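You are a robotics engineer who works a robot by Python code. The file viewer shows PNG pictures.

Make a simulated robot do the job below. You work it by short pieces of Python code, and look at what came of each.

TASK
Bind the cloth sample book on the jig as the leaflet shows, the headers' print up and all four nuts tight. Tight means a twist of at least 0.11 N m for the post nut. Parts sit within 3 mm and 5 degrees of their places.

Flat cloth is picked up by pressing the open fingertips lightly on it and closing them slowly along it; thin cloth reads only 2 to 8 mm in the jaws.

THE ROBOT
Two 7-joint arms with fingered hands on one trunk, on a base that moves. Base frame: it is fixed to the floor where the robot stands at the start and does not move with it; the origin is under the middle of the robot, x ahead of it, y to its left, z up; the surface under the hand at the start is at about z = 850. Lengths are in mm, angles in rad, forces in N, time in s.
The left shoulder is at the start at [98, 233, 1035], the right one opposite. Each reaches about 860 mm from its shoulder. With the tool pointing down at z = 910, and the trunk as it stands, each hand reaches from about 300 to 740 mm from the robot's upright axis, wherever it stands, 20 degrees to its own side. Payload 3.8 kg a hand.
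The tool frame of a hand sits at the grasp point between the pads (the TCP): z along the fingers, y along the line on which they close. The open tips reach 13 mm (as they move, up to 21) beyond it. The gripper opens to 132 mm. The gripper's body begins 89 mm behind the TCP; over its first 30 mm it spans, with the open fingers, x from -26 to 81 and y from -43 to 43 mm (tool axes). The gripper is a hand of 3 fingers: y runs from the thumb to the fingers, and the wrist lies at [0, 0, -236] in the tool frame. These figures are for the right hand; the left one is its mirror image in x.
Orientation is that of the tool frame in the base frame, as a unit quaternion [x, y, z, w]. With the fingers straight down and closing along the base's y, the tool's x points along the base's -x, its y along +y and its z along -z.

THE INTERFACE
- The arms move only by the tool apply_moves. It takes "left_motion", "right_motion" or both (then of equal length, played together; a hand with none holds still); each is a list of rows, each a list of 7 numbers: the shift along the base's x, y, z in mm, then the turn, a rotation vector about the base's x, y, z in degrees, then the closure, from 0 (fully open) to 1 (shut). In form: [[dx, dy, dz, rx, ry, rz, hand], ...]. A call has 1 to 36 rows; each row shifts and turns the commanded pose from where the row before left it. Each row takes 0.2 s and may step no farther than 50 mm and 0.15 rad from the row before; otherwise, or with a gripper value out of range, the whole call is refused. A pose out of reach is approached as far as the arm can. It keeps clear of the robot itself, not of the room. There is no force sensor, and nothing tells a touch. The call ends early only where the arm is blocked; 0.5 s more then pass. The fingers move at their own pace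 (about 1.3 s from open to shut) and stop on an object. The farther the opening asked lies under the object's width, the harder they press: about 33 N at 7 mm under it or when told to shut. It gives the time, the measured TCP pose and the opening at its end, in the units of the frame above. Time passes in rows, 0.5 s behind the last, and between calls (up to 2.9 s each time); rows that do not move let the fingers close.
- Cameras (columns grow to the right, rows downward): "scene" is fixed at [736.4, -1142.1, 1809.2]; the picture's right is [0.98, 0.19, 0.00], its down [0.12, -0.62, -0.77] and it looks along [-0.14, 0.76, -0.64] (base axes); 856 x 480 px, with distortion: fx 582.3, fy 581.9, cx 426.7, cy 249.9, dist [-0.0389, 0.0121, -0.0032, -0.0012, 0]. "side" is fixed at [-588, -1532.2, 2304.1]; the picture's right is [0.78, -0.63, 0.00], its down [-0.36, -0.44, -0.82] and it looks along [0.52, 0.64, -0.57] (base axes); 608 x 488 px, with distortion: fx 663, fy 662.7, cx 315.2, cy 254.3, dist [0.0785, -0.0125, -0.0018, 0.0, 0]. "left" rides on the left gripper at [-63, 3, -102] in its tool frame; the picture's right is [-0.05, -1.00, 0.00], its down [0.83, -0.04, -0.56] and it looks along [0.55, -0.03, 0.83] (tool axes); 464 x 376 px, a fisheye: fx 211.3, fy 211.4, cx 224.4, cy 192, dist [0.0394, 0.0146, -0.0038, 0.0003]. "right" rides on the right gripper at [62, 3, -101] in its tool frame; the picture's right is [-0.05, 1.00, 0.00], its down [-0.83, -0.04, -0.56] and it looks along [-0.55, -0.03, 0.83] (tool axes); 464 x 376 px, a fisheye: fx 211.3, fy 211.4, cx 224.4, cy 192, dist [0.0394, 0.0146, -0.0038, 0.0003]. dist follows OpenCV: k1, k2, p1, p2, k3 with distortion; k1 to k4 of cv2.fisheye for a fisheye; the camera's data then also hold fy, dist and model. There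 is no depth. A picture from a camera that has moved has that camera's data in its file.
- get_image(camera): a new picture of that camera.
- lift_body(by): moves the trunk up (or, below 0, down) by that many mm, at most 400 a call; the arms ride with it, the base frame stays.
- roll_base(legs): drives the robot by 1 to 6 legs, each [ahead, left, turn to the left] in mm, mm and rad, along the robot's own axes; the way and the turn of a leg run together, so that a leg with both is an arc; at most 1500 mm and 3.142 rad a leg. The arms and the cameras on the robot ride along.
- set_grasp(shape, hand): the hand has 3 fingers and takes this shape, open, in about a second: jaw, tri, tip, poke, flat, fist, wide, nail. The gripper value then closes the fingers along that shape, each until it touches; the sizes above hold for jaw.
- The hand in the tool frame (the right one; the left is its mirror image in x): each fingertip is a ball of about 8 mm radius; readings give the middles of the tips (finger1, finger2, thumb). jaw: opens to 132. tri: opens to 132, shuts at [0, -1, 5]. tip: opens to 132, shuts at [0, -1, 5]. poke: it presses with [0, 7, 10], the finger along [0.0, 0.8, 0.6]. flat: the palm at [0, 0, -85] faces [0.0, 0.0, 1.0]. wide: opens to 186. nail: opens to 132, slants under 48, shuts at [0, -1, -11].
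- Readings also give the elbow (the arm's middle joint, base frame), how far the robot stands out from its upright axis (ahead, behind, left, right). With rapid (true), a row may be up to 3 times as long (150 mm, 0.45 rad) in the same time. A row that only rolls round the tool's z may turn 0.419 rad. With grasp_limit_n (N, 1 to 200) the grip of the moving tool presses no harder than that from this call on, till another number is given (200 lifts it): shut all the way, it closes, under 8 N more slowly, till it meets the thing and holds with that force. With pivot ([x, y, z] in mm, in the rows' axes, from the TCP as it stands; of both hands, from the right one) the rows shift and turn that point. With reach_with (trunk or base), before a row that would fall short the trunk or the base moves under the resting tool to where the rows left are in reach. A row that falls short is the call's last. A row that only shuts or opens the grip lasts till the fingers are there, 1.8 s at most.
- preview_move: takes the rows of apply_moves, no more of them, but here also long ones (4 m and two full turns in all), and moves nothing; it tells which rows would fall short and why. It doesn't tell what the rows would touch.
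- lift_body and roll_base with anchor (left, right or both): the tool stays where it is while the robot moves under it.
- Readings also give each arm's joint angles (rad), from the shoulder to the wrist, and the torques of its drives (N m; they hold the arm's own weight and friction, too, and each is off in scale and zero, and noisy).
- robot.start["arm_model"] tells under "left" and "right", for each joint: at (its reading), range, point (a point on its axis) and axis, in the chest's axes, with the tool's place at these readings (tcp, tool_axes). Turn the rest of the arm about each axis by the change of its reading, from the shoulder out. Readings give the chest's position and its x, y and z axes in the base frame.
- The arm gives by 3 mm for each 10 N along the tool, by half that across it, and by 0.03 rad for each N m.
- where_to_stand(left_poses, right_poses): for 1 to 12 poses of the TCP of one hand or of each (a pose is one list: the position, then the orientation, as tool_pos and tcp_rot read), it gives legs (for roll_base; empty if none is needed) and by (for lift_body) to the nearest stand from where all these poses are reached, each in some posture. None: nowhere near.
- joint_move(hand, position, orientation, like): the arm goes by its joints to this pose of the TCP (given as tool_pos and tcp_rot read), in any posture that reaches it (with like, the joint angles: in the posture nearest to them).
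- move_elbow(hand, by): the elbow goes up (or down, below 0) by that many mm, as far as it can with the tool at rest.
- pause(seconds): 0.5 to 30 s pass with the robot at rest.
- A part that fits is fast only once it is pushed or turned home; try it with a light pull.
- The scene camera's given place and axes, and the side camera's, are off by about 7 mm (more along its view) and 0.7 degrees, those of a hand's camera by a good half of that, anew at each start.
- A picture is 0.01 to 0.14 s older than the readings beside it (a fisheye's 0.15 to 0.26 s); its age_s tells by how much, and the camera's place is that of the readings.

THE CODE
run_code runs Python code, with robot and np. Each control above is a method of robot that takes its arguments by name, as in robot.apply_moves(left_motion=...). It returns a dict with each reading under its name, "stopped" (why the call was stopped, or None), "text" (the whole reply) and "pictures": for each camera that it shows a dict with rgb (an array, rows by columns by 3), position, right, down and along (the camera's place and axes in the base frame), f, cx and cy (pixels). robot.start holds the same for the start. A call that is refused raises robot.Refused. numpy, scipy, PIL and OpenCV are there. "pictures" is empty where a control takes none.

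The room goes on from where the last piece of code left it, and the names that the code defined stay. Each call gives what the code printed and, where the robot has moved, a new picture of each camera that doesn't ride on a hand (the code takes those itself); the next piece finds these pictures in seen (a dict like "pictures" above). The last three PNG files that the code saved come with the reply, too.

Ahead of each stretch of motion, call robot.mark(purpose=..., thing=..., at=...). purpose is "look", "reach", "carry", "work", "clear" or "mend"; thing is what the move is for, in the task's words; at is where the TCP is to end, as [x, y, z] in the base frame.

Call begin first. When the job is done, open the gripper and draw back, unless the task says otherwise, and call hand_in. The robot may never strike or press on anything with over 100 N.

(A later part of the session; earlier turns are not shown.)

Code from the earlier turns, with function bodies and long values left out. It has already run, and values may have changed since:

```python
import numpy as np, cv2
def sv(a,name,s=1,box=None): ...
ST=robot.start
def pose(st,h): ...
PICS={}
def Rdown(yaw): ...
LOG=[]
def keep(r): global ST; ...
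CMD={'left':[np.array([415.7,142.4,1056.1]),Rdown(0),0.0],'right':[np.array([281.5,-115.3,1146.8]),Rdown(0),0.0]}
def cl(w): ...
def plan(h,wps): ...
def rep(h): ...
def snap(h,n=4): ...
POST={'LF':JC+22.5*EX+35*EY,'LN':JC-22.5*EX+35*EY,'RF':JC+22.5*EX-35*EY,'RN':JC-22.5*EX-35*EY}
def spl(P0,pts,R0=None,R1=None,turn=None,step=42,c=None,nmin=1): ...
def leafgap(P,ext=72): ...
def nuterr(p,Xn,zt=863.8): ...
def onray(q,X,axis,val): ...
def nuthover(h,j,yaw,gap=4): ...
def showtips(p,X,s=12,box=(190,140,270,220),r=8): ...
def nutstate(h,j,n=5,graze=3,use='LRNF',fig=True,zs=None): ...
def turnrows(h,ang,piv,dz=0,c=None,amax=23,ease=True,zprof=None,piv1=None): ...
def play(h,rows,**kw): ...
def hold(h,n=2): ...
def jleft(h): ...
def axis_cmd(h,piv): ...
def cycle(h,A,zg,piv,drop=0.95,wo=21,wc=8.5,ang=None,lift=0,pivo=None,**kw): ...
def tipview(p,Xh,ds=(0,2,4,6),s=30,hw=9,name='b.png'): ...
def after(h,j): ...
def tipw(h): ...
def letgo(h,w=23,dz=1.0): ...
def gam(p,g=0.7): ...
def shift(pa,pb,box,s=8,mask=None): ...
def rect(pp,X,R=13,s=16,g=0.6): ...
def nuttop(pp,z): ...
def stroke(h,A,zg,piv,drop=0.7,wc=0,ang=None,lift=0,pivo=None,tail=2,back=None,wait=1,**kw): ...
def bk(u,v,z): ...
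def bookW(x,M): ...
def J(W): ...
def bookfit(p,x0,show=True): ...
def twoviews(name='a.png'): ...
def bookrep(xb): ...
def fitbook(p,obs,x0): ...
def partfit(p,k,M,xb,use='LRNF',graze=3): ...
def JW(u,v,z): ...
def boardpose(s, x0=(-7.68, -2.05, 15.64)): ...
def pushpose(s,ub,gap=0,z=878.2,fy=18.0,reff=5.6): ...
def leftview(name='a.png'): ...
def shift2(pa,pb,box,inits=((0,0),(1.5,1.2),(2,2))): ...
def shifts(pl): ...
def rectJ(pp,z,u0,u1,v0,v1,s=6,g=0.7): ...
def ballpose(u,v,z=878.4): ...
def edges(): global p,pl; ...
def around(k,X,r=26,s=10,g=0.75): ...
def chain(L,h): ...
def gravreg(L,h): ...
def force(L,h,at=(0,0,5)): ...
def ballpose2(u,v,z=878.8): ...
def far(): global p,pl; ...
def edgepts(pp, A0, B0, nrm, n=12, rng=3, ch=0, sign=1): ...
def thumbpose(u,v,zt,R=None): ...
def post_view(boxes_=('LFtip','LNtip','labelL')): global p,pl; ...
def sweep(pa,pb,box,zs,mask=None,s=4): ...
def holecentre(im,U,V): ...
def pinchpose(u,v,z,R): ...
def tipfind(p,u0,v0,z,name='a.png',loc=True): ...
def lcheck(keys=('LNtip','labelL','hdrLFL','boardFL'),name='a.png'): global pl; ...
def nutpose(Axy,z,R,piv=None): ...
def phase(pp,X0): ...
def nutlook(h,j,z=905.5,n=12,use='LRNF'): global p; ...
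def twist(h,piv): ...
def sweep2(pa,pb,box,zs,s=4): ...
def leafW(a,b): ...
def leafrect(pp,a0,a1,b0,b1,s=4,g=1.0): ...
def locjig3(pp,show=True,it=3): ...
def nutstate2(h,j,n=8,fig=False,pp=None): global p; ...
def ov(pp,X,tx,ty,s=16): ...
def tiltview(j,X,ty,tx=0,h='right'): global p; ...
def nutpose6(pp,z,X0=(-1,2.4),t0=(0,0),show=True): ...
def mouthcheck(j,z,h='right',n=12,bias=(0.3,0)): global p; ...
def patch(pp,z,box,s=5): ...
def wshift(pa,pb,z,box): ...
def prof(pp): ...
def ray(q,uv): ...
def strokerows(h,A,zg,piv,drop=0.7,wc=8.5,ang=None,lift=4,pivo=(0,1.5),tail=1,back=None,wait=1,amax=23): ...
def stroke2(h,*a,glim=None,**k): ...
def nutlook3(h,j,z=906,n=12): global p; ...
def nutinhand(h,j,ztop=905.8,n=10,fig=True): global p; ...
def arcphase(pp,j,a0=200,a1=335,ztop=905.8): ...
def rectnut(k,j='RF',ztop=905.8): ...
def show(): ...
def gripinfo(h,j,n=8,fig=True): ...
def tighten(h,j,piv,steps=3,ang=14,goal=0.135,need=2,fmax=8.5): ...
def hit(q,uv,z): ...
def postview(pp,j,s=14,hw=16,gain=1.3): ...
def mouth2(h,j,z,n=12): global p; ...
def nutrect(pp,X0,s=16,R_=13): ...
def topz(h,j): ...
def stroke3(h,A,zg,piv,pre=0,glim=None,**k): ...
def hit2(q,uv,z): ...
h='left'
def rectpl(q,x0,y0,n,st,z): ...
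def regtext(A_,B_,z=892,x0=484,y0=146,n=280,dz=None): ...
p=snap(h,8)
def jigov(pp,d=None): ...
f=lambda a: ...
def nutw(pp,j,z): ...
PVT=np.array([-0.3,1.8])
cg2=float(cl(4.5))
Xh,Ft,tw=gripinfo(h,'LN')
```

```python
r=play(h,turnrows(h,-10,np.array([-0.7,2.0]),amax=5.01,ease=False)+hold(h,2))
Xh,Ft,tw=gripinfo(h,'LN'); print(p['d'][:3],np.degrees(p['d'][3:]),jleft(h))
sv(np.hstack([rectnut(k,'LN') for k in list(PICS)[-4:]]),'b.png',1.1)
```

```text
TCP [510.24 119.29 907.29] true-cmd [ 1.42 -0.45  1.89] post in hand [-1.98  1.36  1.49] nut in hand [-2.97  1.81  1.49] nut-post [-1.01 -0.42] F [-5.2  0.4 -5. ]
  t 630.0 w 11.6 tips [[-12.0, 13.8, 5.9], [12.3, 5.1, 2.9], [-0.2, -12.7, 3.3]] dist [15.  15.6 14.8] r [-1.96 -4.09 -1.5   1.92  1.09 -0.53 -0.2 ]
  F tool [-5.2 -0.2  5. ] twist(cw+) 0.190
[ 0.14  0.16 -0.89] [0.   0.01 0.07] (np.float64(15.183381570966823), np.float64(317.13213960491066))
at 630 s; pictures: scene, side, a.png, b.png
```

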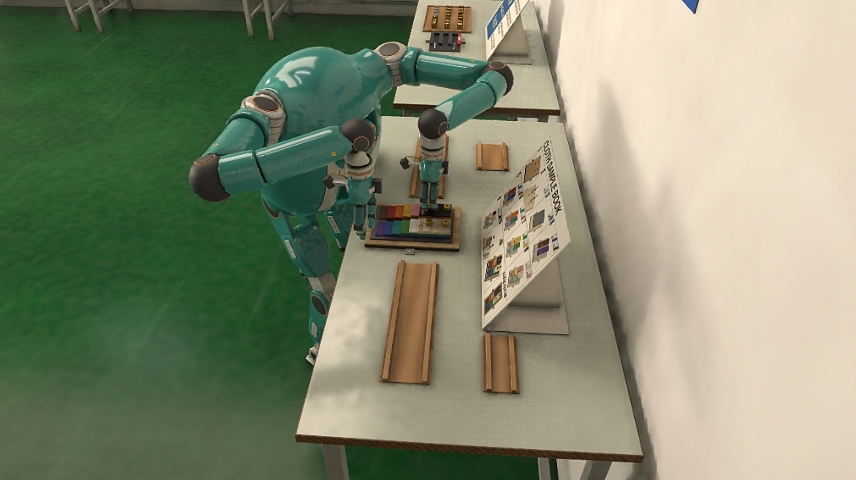

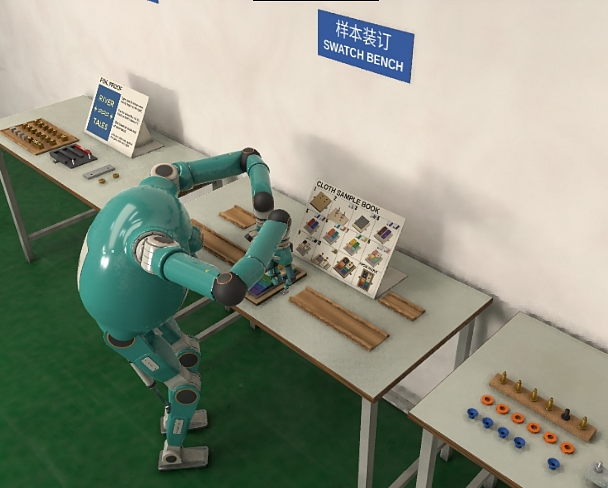

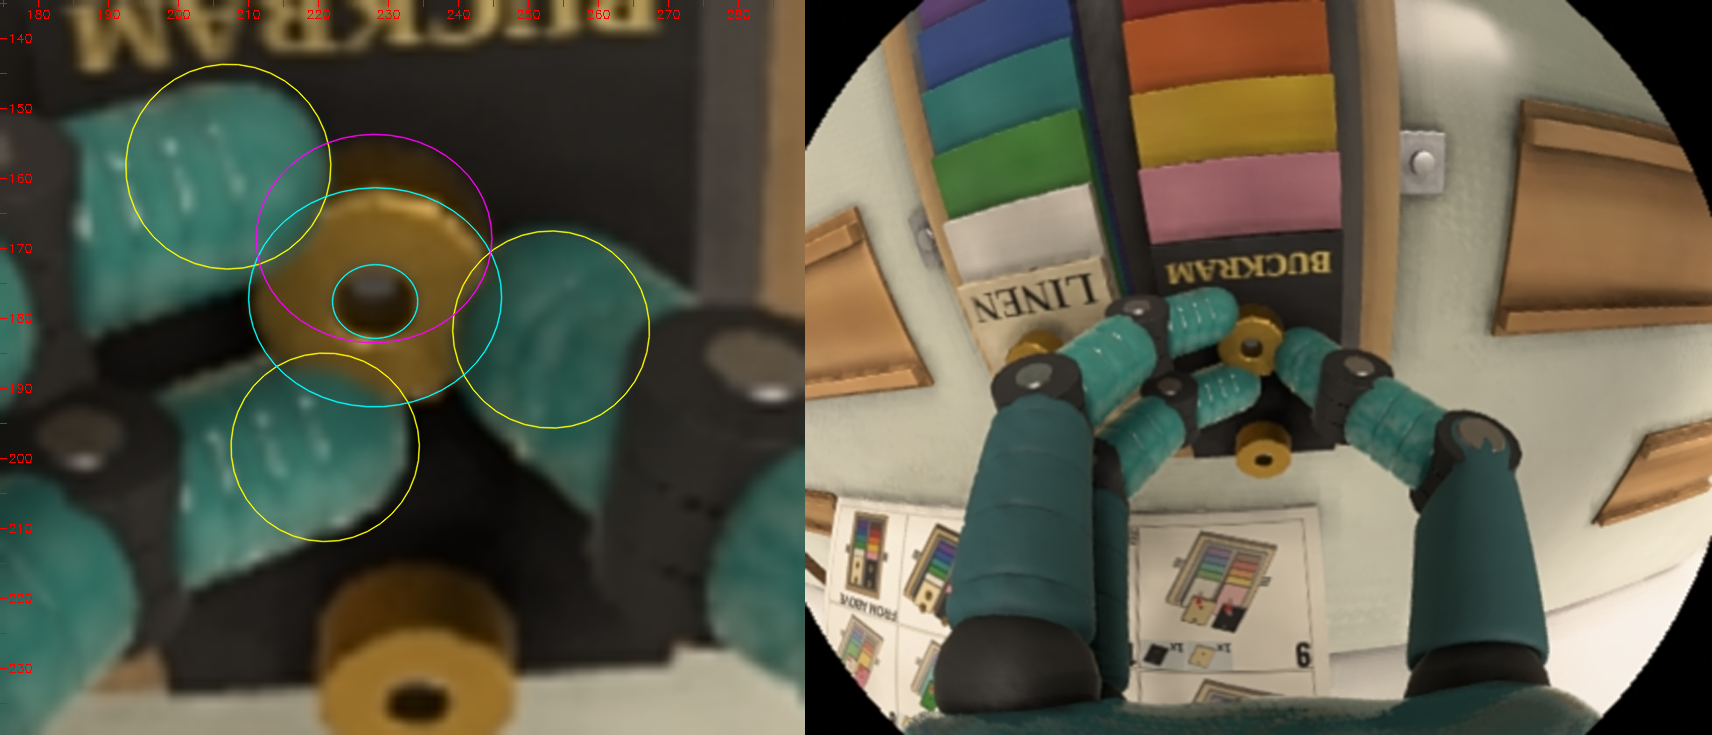

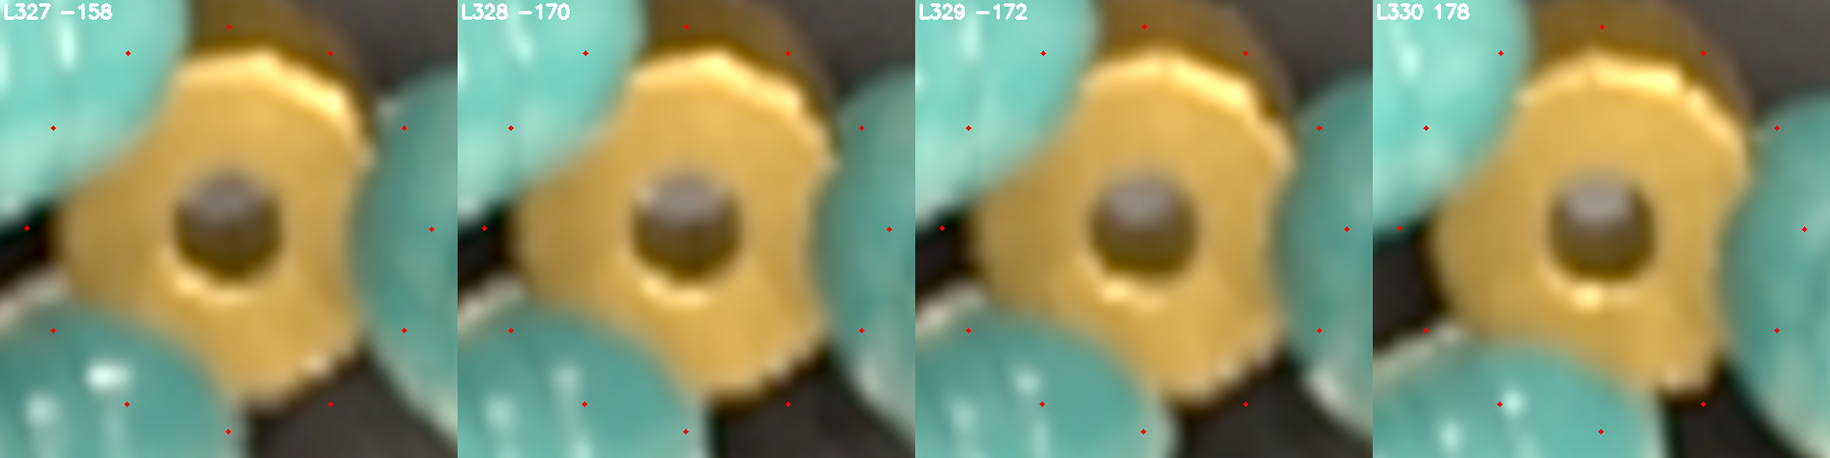

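```python
robot.mark(purpose='clear',thing='last post nut',at=[500,125,985])
d=CMD[h][1]@np.array([0.6,-0.3,0])
c24=float(cl(24))
r=play(h,[[float(d[0]),float(d[1]),1.0,0,0,0,c24],[0,0,0.5,0,0,0,c24],[0,0,0,0,0,0,c24]],grasp_limit_n=10)
rep(h); print(tipw(h),force(ST,h))
t=np.array(ST[h+'_fingertips'])
if tipw(h)>18 and min(t[0,1],t[1,1])>15.5:
    r=play(h,[[0,0,6,0,0,0,c24],[0,0,14,0,0,0,c24],[-2,1,24,0,0,0,cl(32)],[-4,2,22,0,0,0,cl(42)],[-3,2,12,0,0,0,cl(50)]]+[[0,0,0,0,0,0,cl(50)]]); rep(h)
    p=snap(h,10); locjig3(p); sv(gam(p,0.8)['rgb'],'a.png',3)
```

```text
left t 631.1 pos [508.5 119.  909.1] err [-0.94 -1.01  2.2 ] rot err [0.   0.11 0.19] yaw 177.8 w 25.9 tips [[-11.3, 19.9, 5.4], [11.9, 21.1, 5.4], [0.0, -20.5, 3.6]] q [1.85, 0.763, -1.299, 1.953, -1.531, 1.536, -2.635] tau [11.36, 4.52, 3.92, -0.2, -0.02, 0.02, 0.02] stop None
25.0 (array([-0.1,  0.3, -2.1]), array([-0.65, -1.25, -0.72,  0.09,  0.04,  0.07,  0.02]))
left t 632.5 pos [498.8 125.7 988.1] err [-1.64  0.69  3.2 ] rot err [0.   0.11 0.19] yaw 177.8 w 50.5 tips [[-12.8, 33.3, 4.5], [11.7, 31.4, 5.2], [0.4, -33.6, 3.8]] q [1.967, 0.796, -1.189, 1.96, -1.368, 1.644, -2.613] tau [10.93, 4.84, 3.64, -2.02, 0.02, 0.0, -0.05] stop None
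  locjig3 L331 d [ 2.43 -0.55 -3.43] [ 0.   -0.01 -0.01] n LRFN [np.int64(42), np.int64(31), np.int64(33), np.int64(0)] res px 0.10 TCP [500.95 124.52 984.94]
at 633 s; pictures: scene, side, a.png
```

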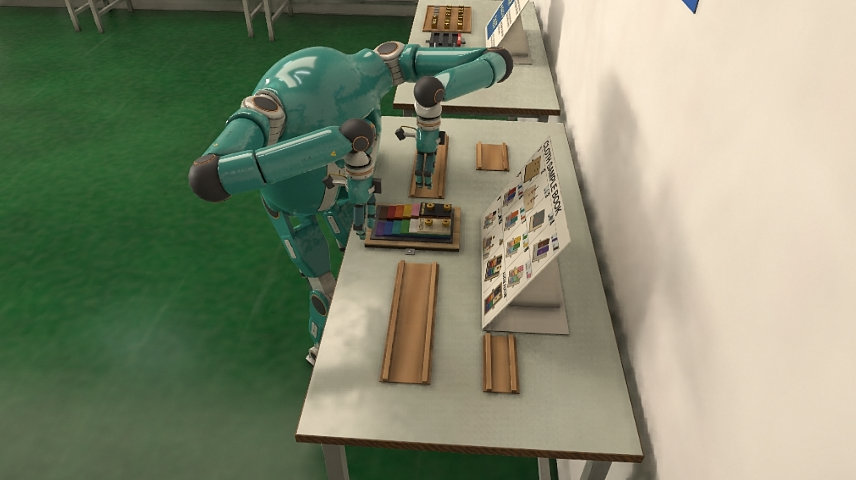

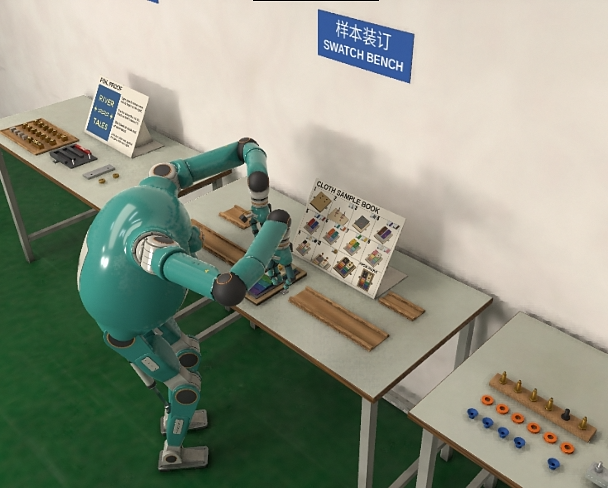

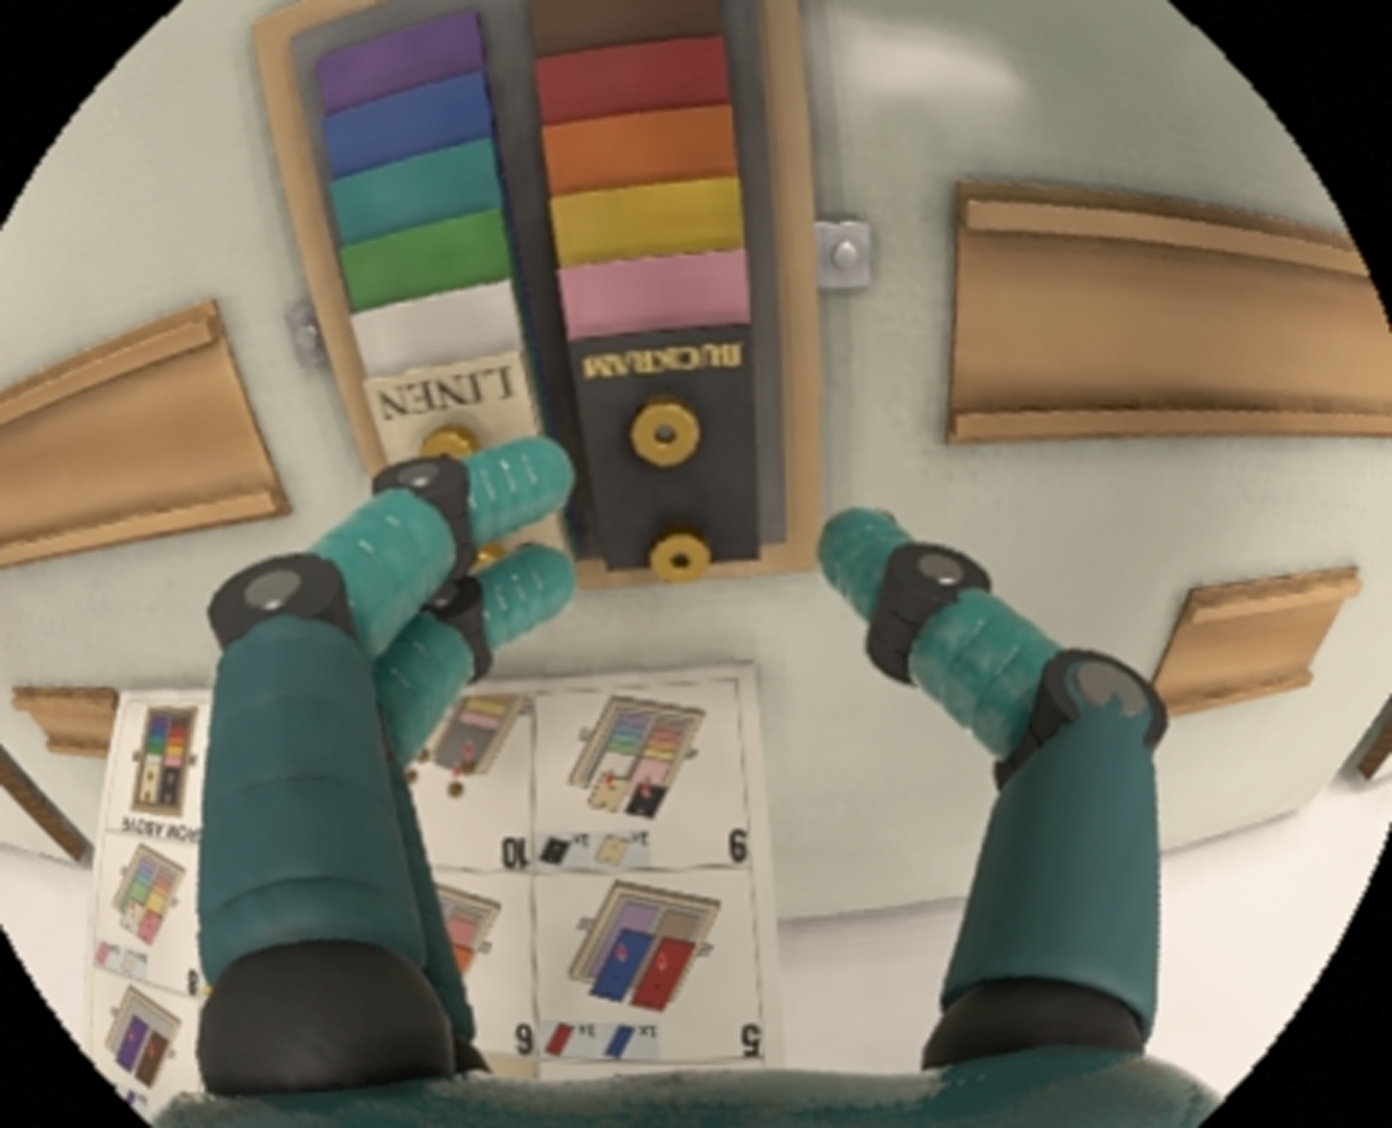

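```python
def twl(L,h,piv):
    F,r=force(L,h); P,R=pose(L,h); Ft=R.T@F; pts,axs,fr,tcp=chain(L,h); sg=np.sign(axs[6]@R[:,2])
    return Ft,sg*r[6]-(piv[0]*Ft[1]-piv[1]*Ft[0])/1000
last=None
for L in LOG:
    if 330<L['clock']<505:
        P,R=pose(L,'right')
        if P[2]<915 and 495<P[0]<575 and 35<P[1]<70:
            Ft,tw=twl(L,'right',(0.5,2)); t=np.array(L['right_fingertips'])
            pk=[k for k,q in PICS.items() if q.get('cam')=='right' and 'tp' in q and np.allclose(q['tp'],P) and 'd' in q]
            lag=[round(float(np.degrees(PICS[k]['d'][5])),1) for k in pk]
            print(L['clock'],'RN' if P[0]<540 else 'RF','j7 %.2f'%L['right_joint angles'][6],'w',L['right_grip_width'],'y',t[:,1].tolist(),'F',Ft.round(1),'tw %.3f'%tw,pk[-1:],lag[-1:])
```

```text
357.4 RN j7 -2.82 w 27.1 y [21.0, 21.1, -22.4] F [-0.   0.  -0.1] tw 0.040 ['R196'] [0.0]
359.4 RN j7 -2.82 w 13.3 y [12.6, 12.5, -14.0] F [ 0.4 -0.9 -1.7] tw -0.009 ['R197'] [0.1]
360.8 RN j7 -2.05 w 11.0 y [7.6, 15.4, -13.5] F [-4.4 -0.3 -0.4] tw 0.061 ['R198'] [0.1]
362.3 RN j7 -2.05 w 25.4 y [20.5, 21.2, -20.6] F [0.  0.1 0.1] tw -0.020 [] []
363.2 RN j7 -2.06 w 24.5 y [20.5, 21.2, -20.6] F [0.1 0.1 0.2] tw 0.000 ['R199'] [-0.1]
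364.7 RN j7 -2.06 w 11.0 y [1.0, 14.0, -11.4] F [-0.3  3.1 -0.6] tw 0.038 ['R200'] [-0.0]
366.0 RN j7 -1.25 w 10.4 y [0.1, 14.0, -11.4] F [ 0.4  4.9 -0. ] tw 0.088 ['R201'] [0.3]
367.9 RN j7 0.62 w 6.0 y [4.0, 13.2, -9.9] F [-2.6 -0.8  0. ] tw 0.085 ['R203'] [0.4]
370.2 RN j7 2.67 w 6.1 y [10.7, 12.9, -11.7] F [-0.1 -0.8 -0.3] tw 0.000 ['R204'] [0.2]
371.5 RN j7 2.67 w 24.9 y [19.3, 20.1, -22.1] F [-0.1  0.1 -0.4] tw -0.010 ['R205'] [-0.1]
388.2 RF j7 -2.89 w 11.3 y [13.5, 12.0, -12.6] F [-0.1  0.1  0.6] tw -0.000 ['R214'] [-0.1]
389.7 RF j7 -2.89 w 11.9 y [13.0, 10.8, -12.6] F [-0.9 -0.5  7.3] tw -0.002 ['R216'] [-0.1]
390.8 RF j7 -2.89 w 11.6 y [13.0, 10.8, -12.6] F [-0.   0.6  2.8] tw -0.010 ['R217'] [-0.1]
391.5 RF j7 -2.89 w 13.2 y [13.6, 11.8, -11.9] F [ 0.1 -0.4  0.9] tw 0.010 ['R219'] [-0.1]
392.4 RF j7 -2.89 w 13.3 y [13.6, 11.8, -11.9] F [ 0.1 -0.3  0.6] tw 0.000 ['R220'] [-0.1]
393.1 RF j7 -2.89 w 12.9 y [13.6, 11.8, -12.7] F [-0.1  0.1 -0.1] tw -0.000 ['R221'] [-0.1]
394.2 RF j7 -2.89 w 13.2 y [13.6, 11.8, -12.7] F [-0.1 -0.2  4.3] tw -0.000 ['R222'] [-0.1]
395.3 RF j7 -2.88 w 13.1 y [13.6, 11.8, -12.7] F [-0.   0.1  0.2] tw -0.020 ['R223'] [-0.1]
396.0 RF j7 -2.88 w 13.2 y [13.6, 11.8, -12.7] F [-0.1  0.1  0. ] tw -0.010 ['R225'] [-0.1]
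396.9 RF j7 -2.88 w 13.2 y [13.6, 11.8, -12.7] F [ 0.  -0.1  0.7] tw -0.020 ['R226'] [-0.1]
397.6 RF j7 -2.89 w 13.2 y [12.7, 11.8, -12.7] F [ 1.3 -0.1  0.8] tw 0.023 ['R227'] [-0.0]
401.2 RF j7 2.88 w 13.3 y [12.7, 10.7, -13.8] F [ 1.4  1.  -0.4] tw 0.042 ['R228'] [2.6]
402.8 RF j7 2.88 w 21.6 y [19.4, 18.6, -20.2] F [ 0.3 -0.1  0.5] tw 0.001 ['R229'] [-0.1]
411.2 RF j7 2.88 w 12.1 y [11.9, 13.8, -13.0] F [ 0.1  0.6 -3. ] tw -0.030 ['R230'] [-0.1]
413.2 RF j7 2.88 w 23.2 y [19.7, 18.8, -20.1] F [0. 0. 0.] tw -0.000 ['R231'] [-0.1]
421.5 RF j7 2.89 w 12.1 y [13.0, 14.1, -13.0] F [ 0.3  1.4 -0.2] tw 0.040 ['R232'] [0.3]
422.9 RF j7 2.89 w 21.8 y [19.0, 19.6, -19.6] F [-0.2  0.2 -0.6] tw 0.009 ['R233'] [-0.1]
431.1 RF j7 2.88 w 10.4 y [10.7, 14.5, -13.1] F [-1.1  1.2 -1.3] tw 0.027 ['R234'] [2.4]
432.5 RF j7 2.88 w 23.6 y [19.1, 20.7, -21.0] F [-0.3  0.3 -0.6] tw 0.009 ['R235'] [-0.0]
440.7 RF j7 2.88 w 10.4 y [7.5, 14.5, -13.3] F [-2.6  2.4  1.3] tw 0.104 ['R236'] [1.0]
442.1 RF j7 2.88 w 22.2 y [20.5, 20.0, -21.2] F [-0.   0.  -0.1] tw -0.030 ['R237'] [-0.1]
444.5 RF j7 1.67 w 22.3 y [20.5, 20.0, -21.2] F [ 0.1  0.  -0.1] tw -0.030 ['R238'] [-0.9]
445.5 RF j7 1.67 w 11.9 y [9.8, 16.6, -15.9] F [-0.1  0.4  0.4] tw 0.020 ['R239'] [0.1]
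446.3 RF j7 1.68 w 9.1 y [-4.8, 16.2, -12.2] F [ 0.6  2.4 -2.4] tw -0.010 ['R240'] [0.1]
447.3 RF j7 2.00 w 8.6 y [-4.8, 16.2, -10.5] F [-0.5  2.6 -2. ] tw 0.108 ['R241'] [1.5]
448.2 RF j7 2.35 w 8.2 y [-4.8, 16.2, -10.5] F [-0.8  3.3 -1. ] tw 0.037 ['R242'] [1.9]
449.1 RF j7 2.76 w 8.2 y [-5.8, 16.2, -10.5] F [-1.7  3.   0.1] tw 0.035 ['R243'] [0.7]
450.8 RF j7 2.76 w 21.3 y [13.5, 16.8, -14.2] F [-0.1  1.3  0.3] tw 0.039 ['R246'] [-0.1]
453.5 RF j7 1.39 w 25.3 y [19.8, 19.8, -20.6] F [0.2 0.2 0.1] tw 0.050 ['R247'] [-0.3]
455.4 RF j7 1.39 w 8.8 y [17.3, -4.4, -11.3] F [ 0.5  3.1 -1.2] tw 0.029 ['R248'] [-0.0]
456.3 RF j7 1.66 w 8.5 y [16.8, -4.4, -11.3] F [ 4.2  2.8 -1.1] tw 0.077 ['R249'] [1.3]
456.5 RF j7 1.66 w 8.5 y [16.8, -4.4, -11.3] F [ 4.1  2.4 -0.7] tw 0.047 ['R250'] [0.1]
456.8 RF j7 1.66 w 8.5 y [16.8, -4.4, -11.3] F [ 4.   2.5 -0.7] tw 0.057 ['R250'] [0.1]
457.1 RF j7 1.66 w 8.5 y [16.8, -4.4, -11.3] F [ 4.1  2.5 -0.7] tw 0.037 ['R250'] [0.1]
457.8 RF j7 1.66 w 7.0 y [13.9, -9.6, -7.5] F [ 9.3  2.5 -0.8] tw 0.047 ['R251'] [0.1]
458.5 RF j7 1.66 w 0.3 y [12.8, -14.3, 3.0] F [16.1 -0.8  0.9] tw -0.027 ['R252'] [-0.0]
459.6 RF j7 1.66 w 0.2 y [12.2, -15.9, 3.1] F [16.8 -0.4  2.8] tw -0.076 ['R253'] [0.0]
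461.3 RF j7 1.65 w 20.3 y [20.0, 19.4, -5.4] F [ 10.6 -14.7   1.8] tw -0.001 ['R254'] [0.1]
468.6 RF j7 -0.97 w 10.7 y [9.3, 14.7, -12.7] F [-1.7  1.7 -0.9] tw 0.016 ['R261'] [-0.1]
469.6 RF j7 -0.59 w 11.3 y [7.6, 14.7, -12.3] F [-3.6  2.1 -2.1] tw 0.142 ['R262'] [1.7]
470.3 RF j7 -0.34 w 10.4 y [6.1, 15.3, -12.3] F [-4.2  4.  -1.5] tw 0.130 ['R263'] [0.6]
471.2 RF j7 -0.13 w 11.4 y [8.4, 14.6, -12.3] F [-6.8  6.1 -0.4] tw 0.033 ['R264'] [0.5]
471.9 RF j7 0.11 w 11.1 y [6.4, 14.6, -12.3] F [-4.1  5.1 -0.5] tw 0.129 ['R265'] [2.1]
473.5 RF j7 0.12 w 25.0 y [19.8, 19.9, -20.3] F [-0.   0.  -0.3] tw -0.000 ['R266'] [-0.0]
477.1 RN j7 -0.98 w 25.0 y [19.8, 19.9, -20.3] F [-0.2 -0.  -0.2] tw 0.040 ['R268'] [-0.1]
478.9 RN j7 -0.98 w 12.3 y [11.0, 9.4, -14.8] F [ 0.3  2.2 -0.6] tw 0.040 ['R269'] [-0.1]
479.9 RN j7 -0.60 w 11.3 y [9.1, 12.2, -14.8] F [-0.6  2.9  0.5] tw 0.067 ['R270'] [1.0]
480.7 RN j7 -0.35 w 11.4 y [8.3, 12.2, -14.8] F [-1.7  1.6 -0.7] tw 0.096 ['R271'] [2.4]
481.4 RN j7 -0.11 w 11.3 y [8.3, 12.2, -14.8] F [ 1.5  4.1 -0.7] tw 0.191 ['R272'] [2.5]
482.2 RN j7 0.14 w 11.1 y [6.0, 13.5, -13.9] F [-2.2  2.1 -0.5] tw 0.105 ['R273'] [0.2]
483.2 RN j7 0.14 w 24.1 y [17.5, 19.8, -21.4] F [-0.  -0.  -0.4] tw -0.020 ['R274'] [-0.0]
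488.5 RF j7 -1.14 w 12.3 y [11.1, 10.8, -15.5] F [ 0.6  2.3 -0.7] tw 0.020 ['R276'] [-0.1]
489.6 RF j7 -0.76 w 11.0 y [9.6, 10.8, -15.5] F [-0.5  2.3 -1.4] tw 0.038 ['R277'] [0.2]
490.5 RF j7 -0.51 w 11.9 y [8.7, 10.8, -15.3] F [-0.   3.6  0.3] tw 0.098 ['R278'] [0.1]
491.4 RF j7 -0.26 w 12.6 y [8.2, 12.1, -15.3] F [ 1.5  4.8 -2. ] tw 0.091 ['R279'] [0.1]
492.2 RF j7 -0.02 w 12.0 y [7.2, 14.3, -13.8] F [-0.2  2.1 -1.9] tw 0.089 ['R280'] [0.8]
493.0 RF j7 -0.02 w 11.2 y [5.9, 12.8, -13.8] F [-0.4  2.8 -1.7] tw 0.078 ['R281'] [0.1]
493.9 RF j7 0.20 w 10.7 y [4.5, 12.8, -12.5] F [ 1.   3.4 -2.2] tw 0.140 ['R282'] [0.4]
494.8 RF j7 0.40 w 9.6 y [3.7, 14.3, -12.5] F [-0.3  5.1 -0.7] tw 0.167 ['R283'] [0.4]
496.5 RF j7 0.41 w 24.5 y [19.1, 20.7, -21.6] F [-0.   0.  -0.5] tw -0.010 ['R284'] [-0.1]
at 633 s; pictures: none, as the robot has not moved
```

```python
def strip(ks,j):
    return np.hstack([rectnut(k,j) for k in ks])
a=strip(['L299','L300','L301','L302'],'LF'); b=strip(['L303','L304','L305','L298'],'LF')
sv(np.vstack([a,b]),'a.png',1.15)
a=strip(['R268','R269','R270','R271'],'RN'); b=strip(['R272','R273','R274','R205'],'RN')
sv(np.vstack([a,b]),'b.png',1.15)
a=strip(['R276','R277','R278','R279'],'RF'); b=strip(['R280','R281','R282','R283'],'RF'); c=strip(['R284','R266','R237','R265'],'RF')
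sv(np.vstack([a,b,c]),'c.png',1.15)
```

```text
at 633 s; pictures: a.png, b.png, c.png
```

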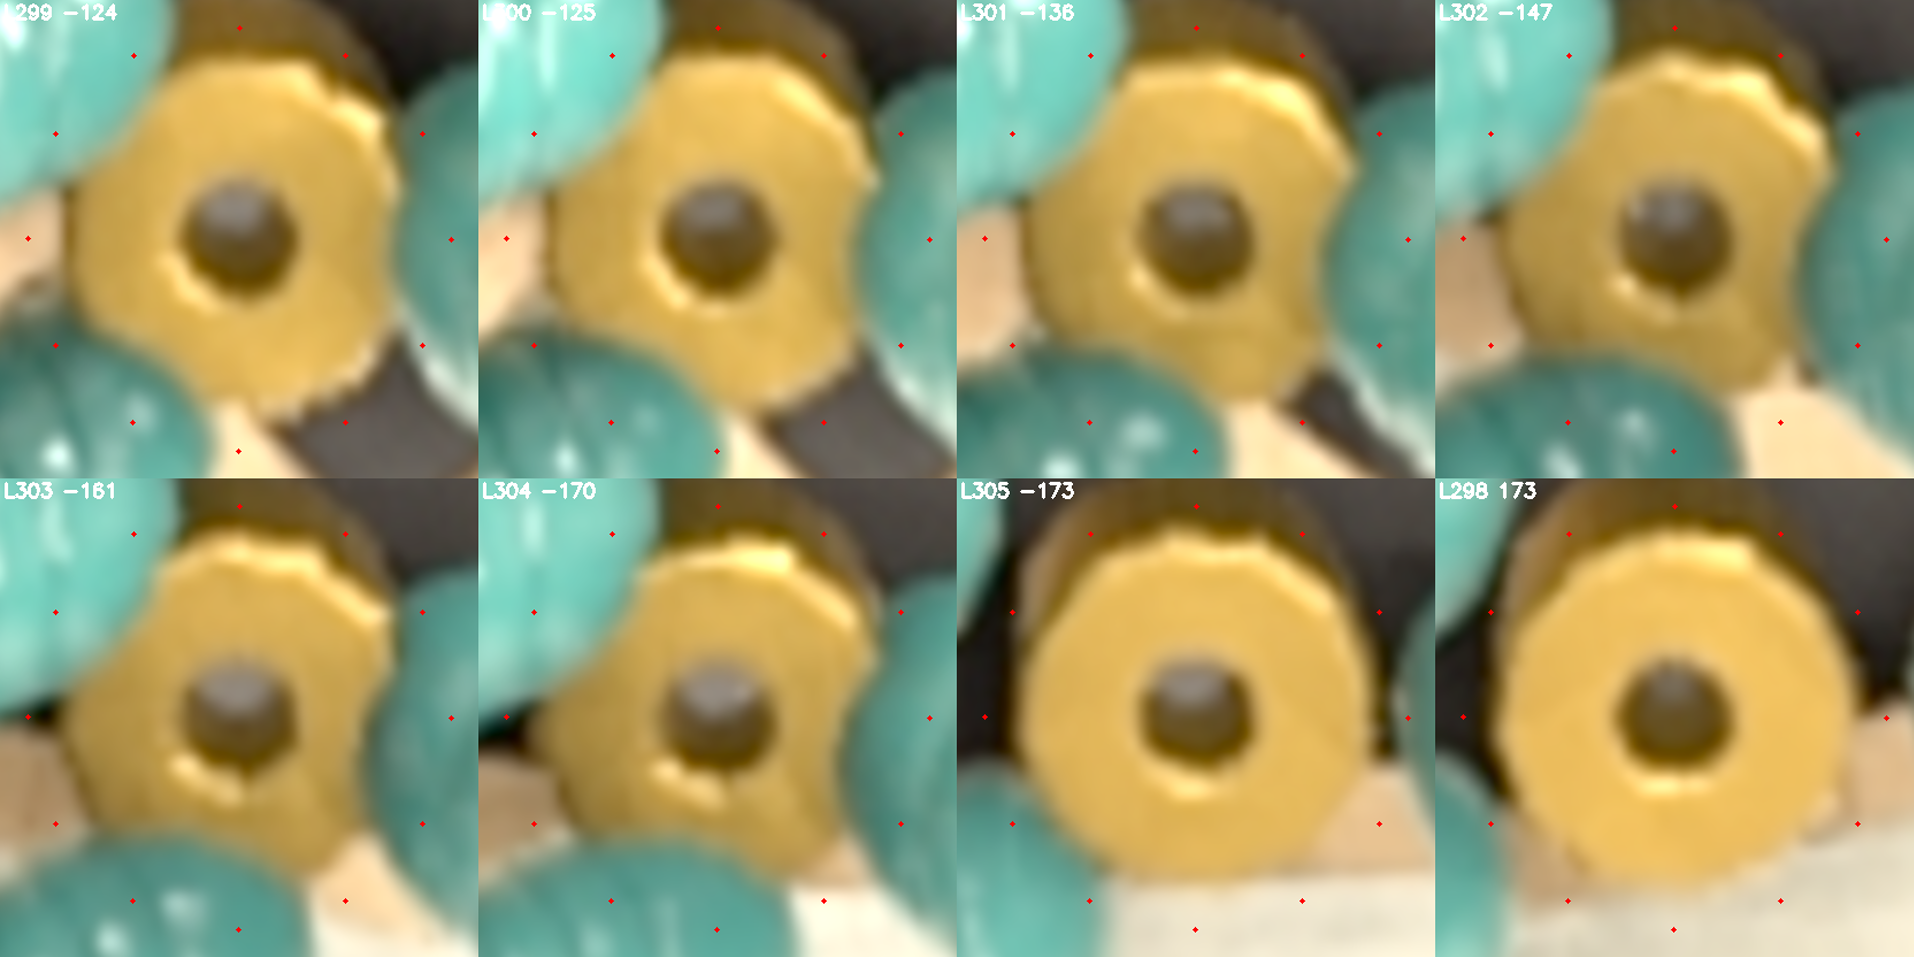

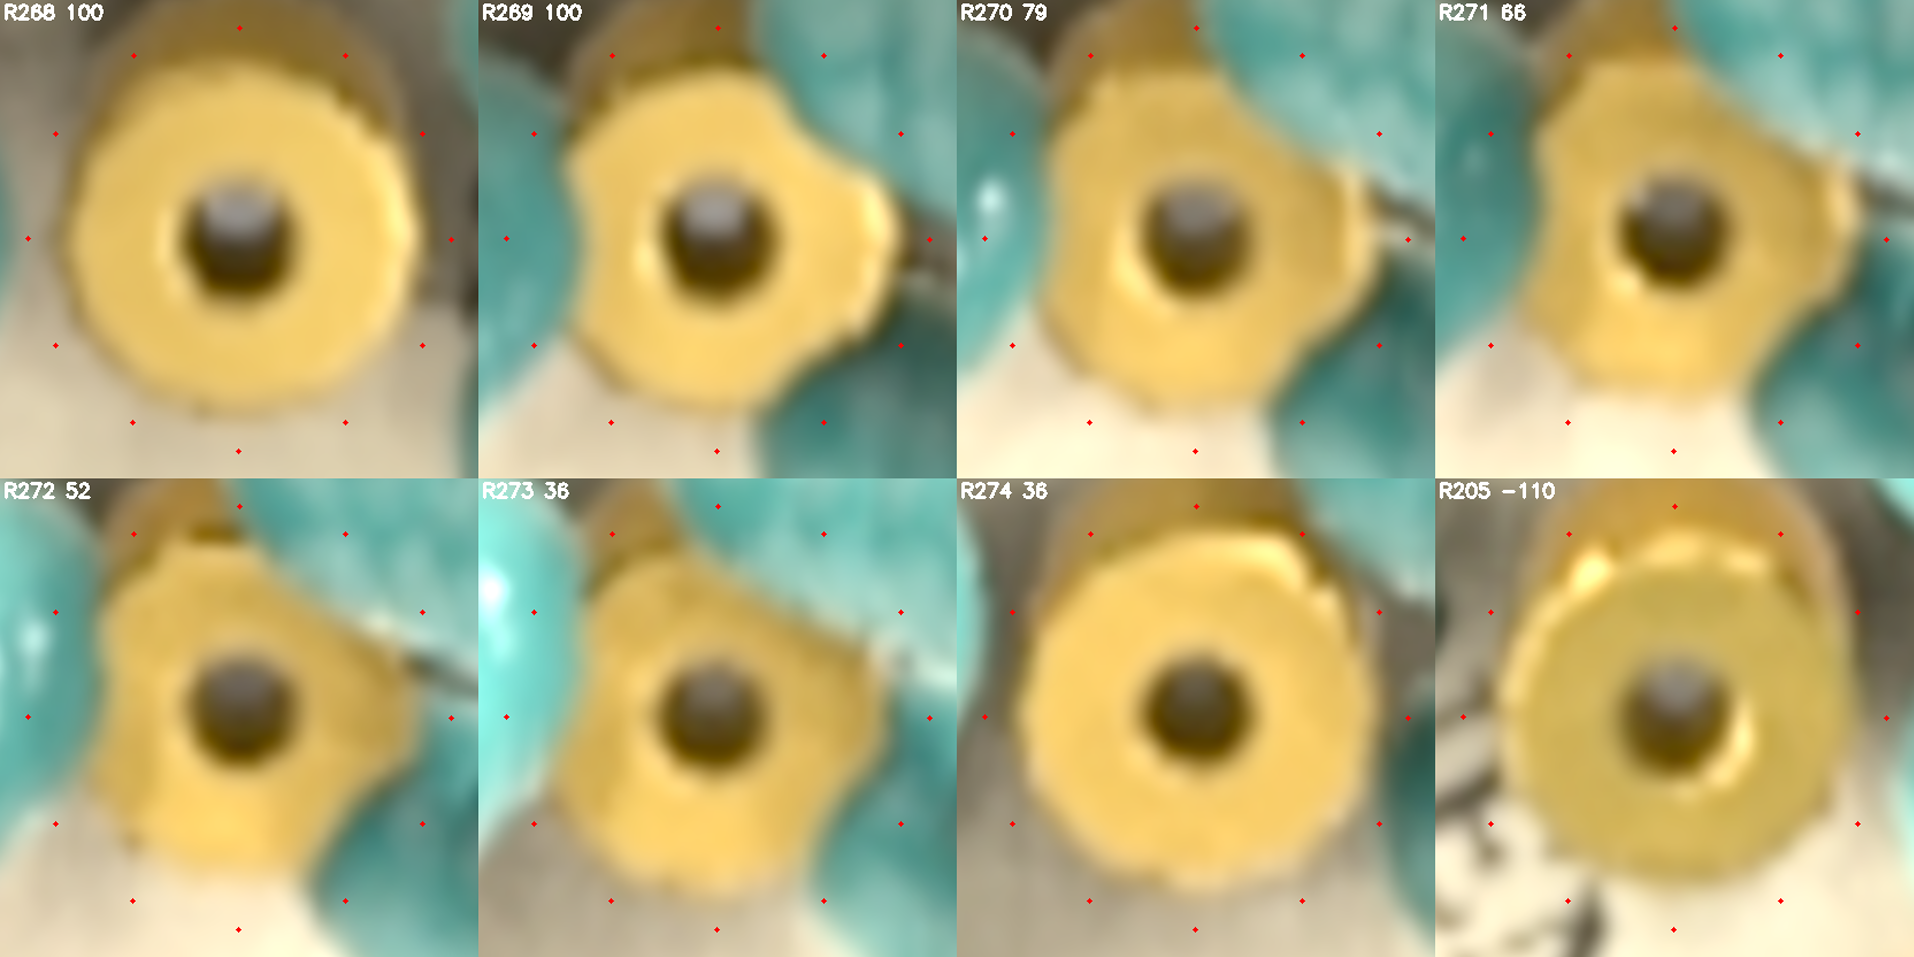

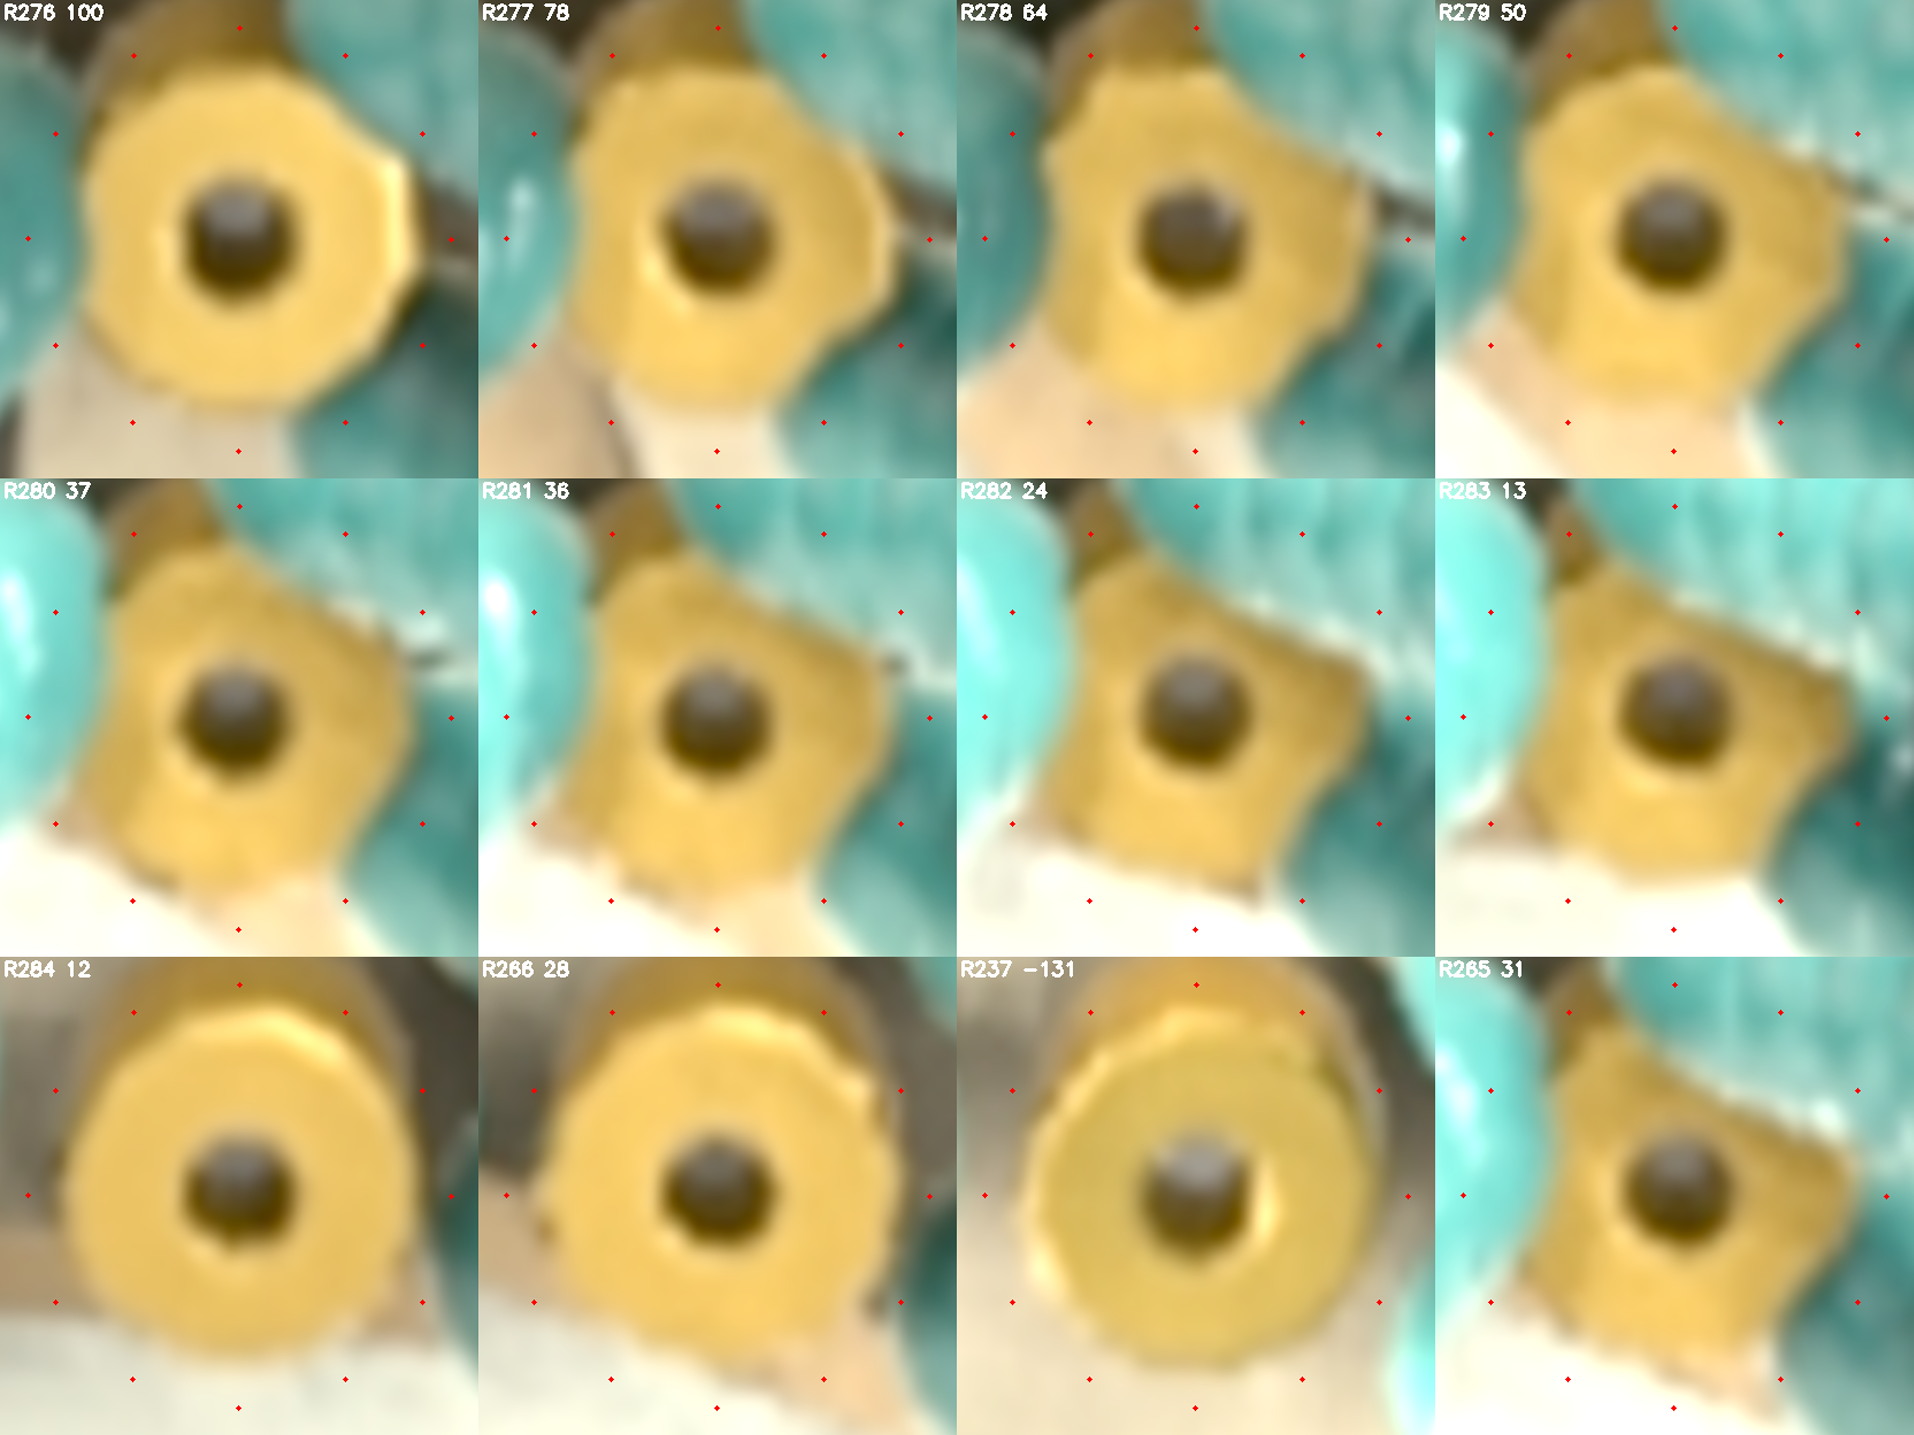

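```python
PV=np.array([0.0,2.0]); R1=Rdown(-138)
robot.mark(purpose='reach',thing='near right post nut',at=[517,48,908])
T=np.r_[POST['RN'][:2]+np.array([0.3,0.3])-(R1@np.r_[PV,0])[:2],919.0]
P0,R0,c0=CMD[h]
wps=spl(P0,[[T[0]-4,T[1]+22,955],T+[0,1,10],T],R0=R0,R1=R1,step=24,c=(c0,cl(26)))
o=robot.preview_move(left_motion=plan(h,wps)); print(len(plan(h,wps)),o['text'],leafgap(T))
if 'every row' in o['text']:
    play(h,plan(h,wps)+[[0,0,0,0,0,0,cl(26)]]); rep(h); print(jleft(h))
    Xh=nutinhand(h,'RN',ztop=905.7); print(p['d'][:3],np.degrees(p['d'][3:]))
```

```text
6 every row is in reach
left fingertips at the last pose, as now bent (base frame): [[528.0, 17.0, 916.0], [545.0, 33.0, 916.0], [492.0, 74.0, 917.0]] 99.3008697034621
left t 634.4 pos [514.3  49.5 919.7] err [-1.66 -0.32  0.7 ] rot err [0.09 0.4  0.31] yaw -137.7 w 25.8 tips [[-11.8, 18.8, 4.6], [12.0, 20.0, 4.8], [-0.3, -18.8, 3.5]] q [1.937, 0.586, -1.333, 1.658, -1.487, 1.531, -1.967] tau [11.69, 6.63, 3.95, -0.58, -0.07, -0.01, -0.06] stop None
(np.float64(53.4569622857058), np.float64(278.85855889017165))
  TCP [513.85  49.   919.14] true-cmd [-2.11 -0.82  0.14] post in hand [ 1.73  2.91 13.42] nut in hand [ 1.92  2.77 13.42] nut-post [0.05 0.23] F [ 0.2  0.2 -1.4]
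[ 0.49  0.39 -0.31] [ 0.01  0.   -0.07]
at 634 s; pictures: scene, side, a.png
```

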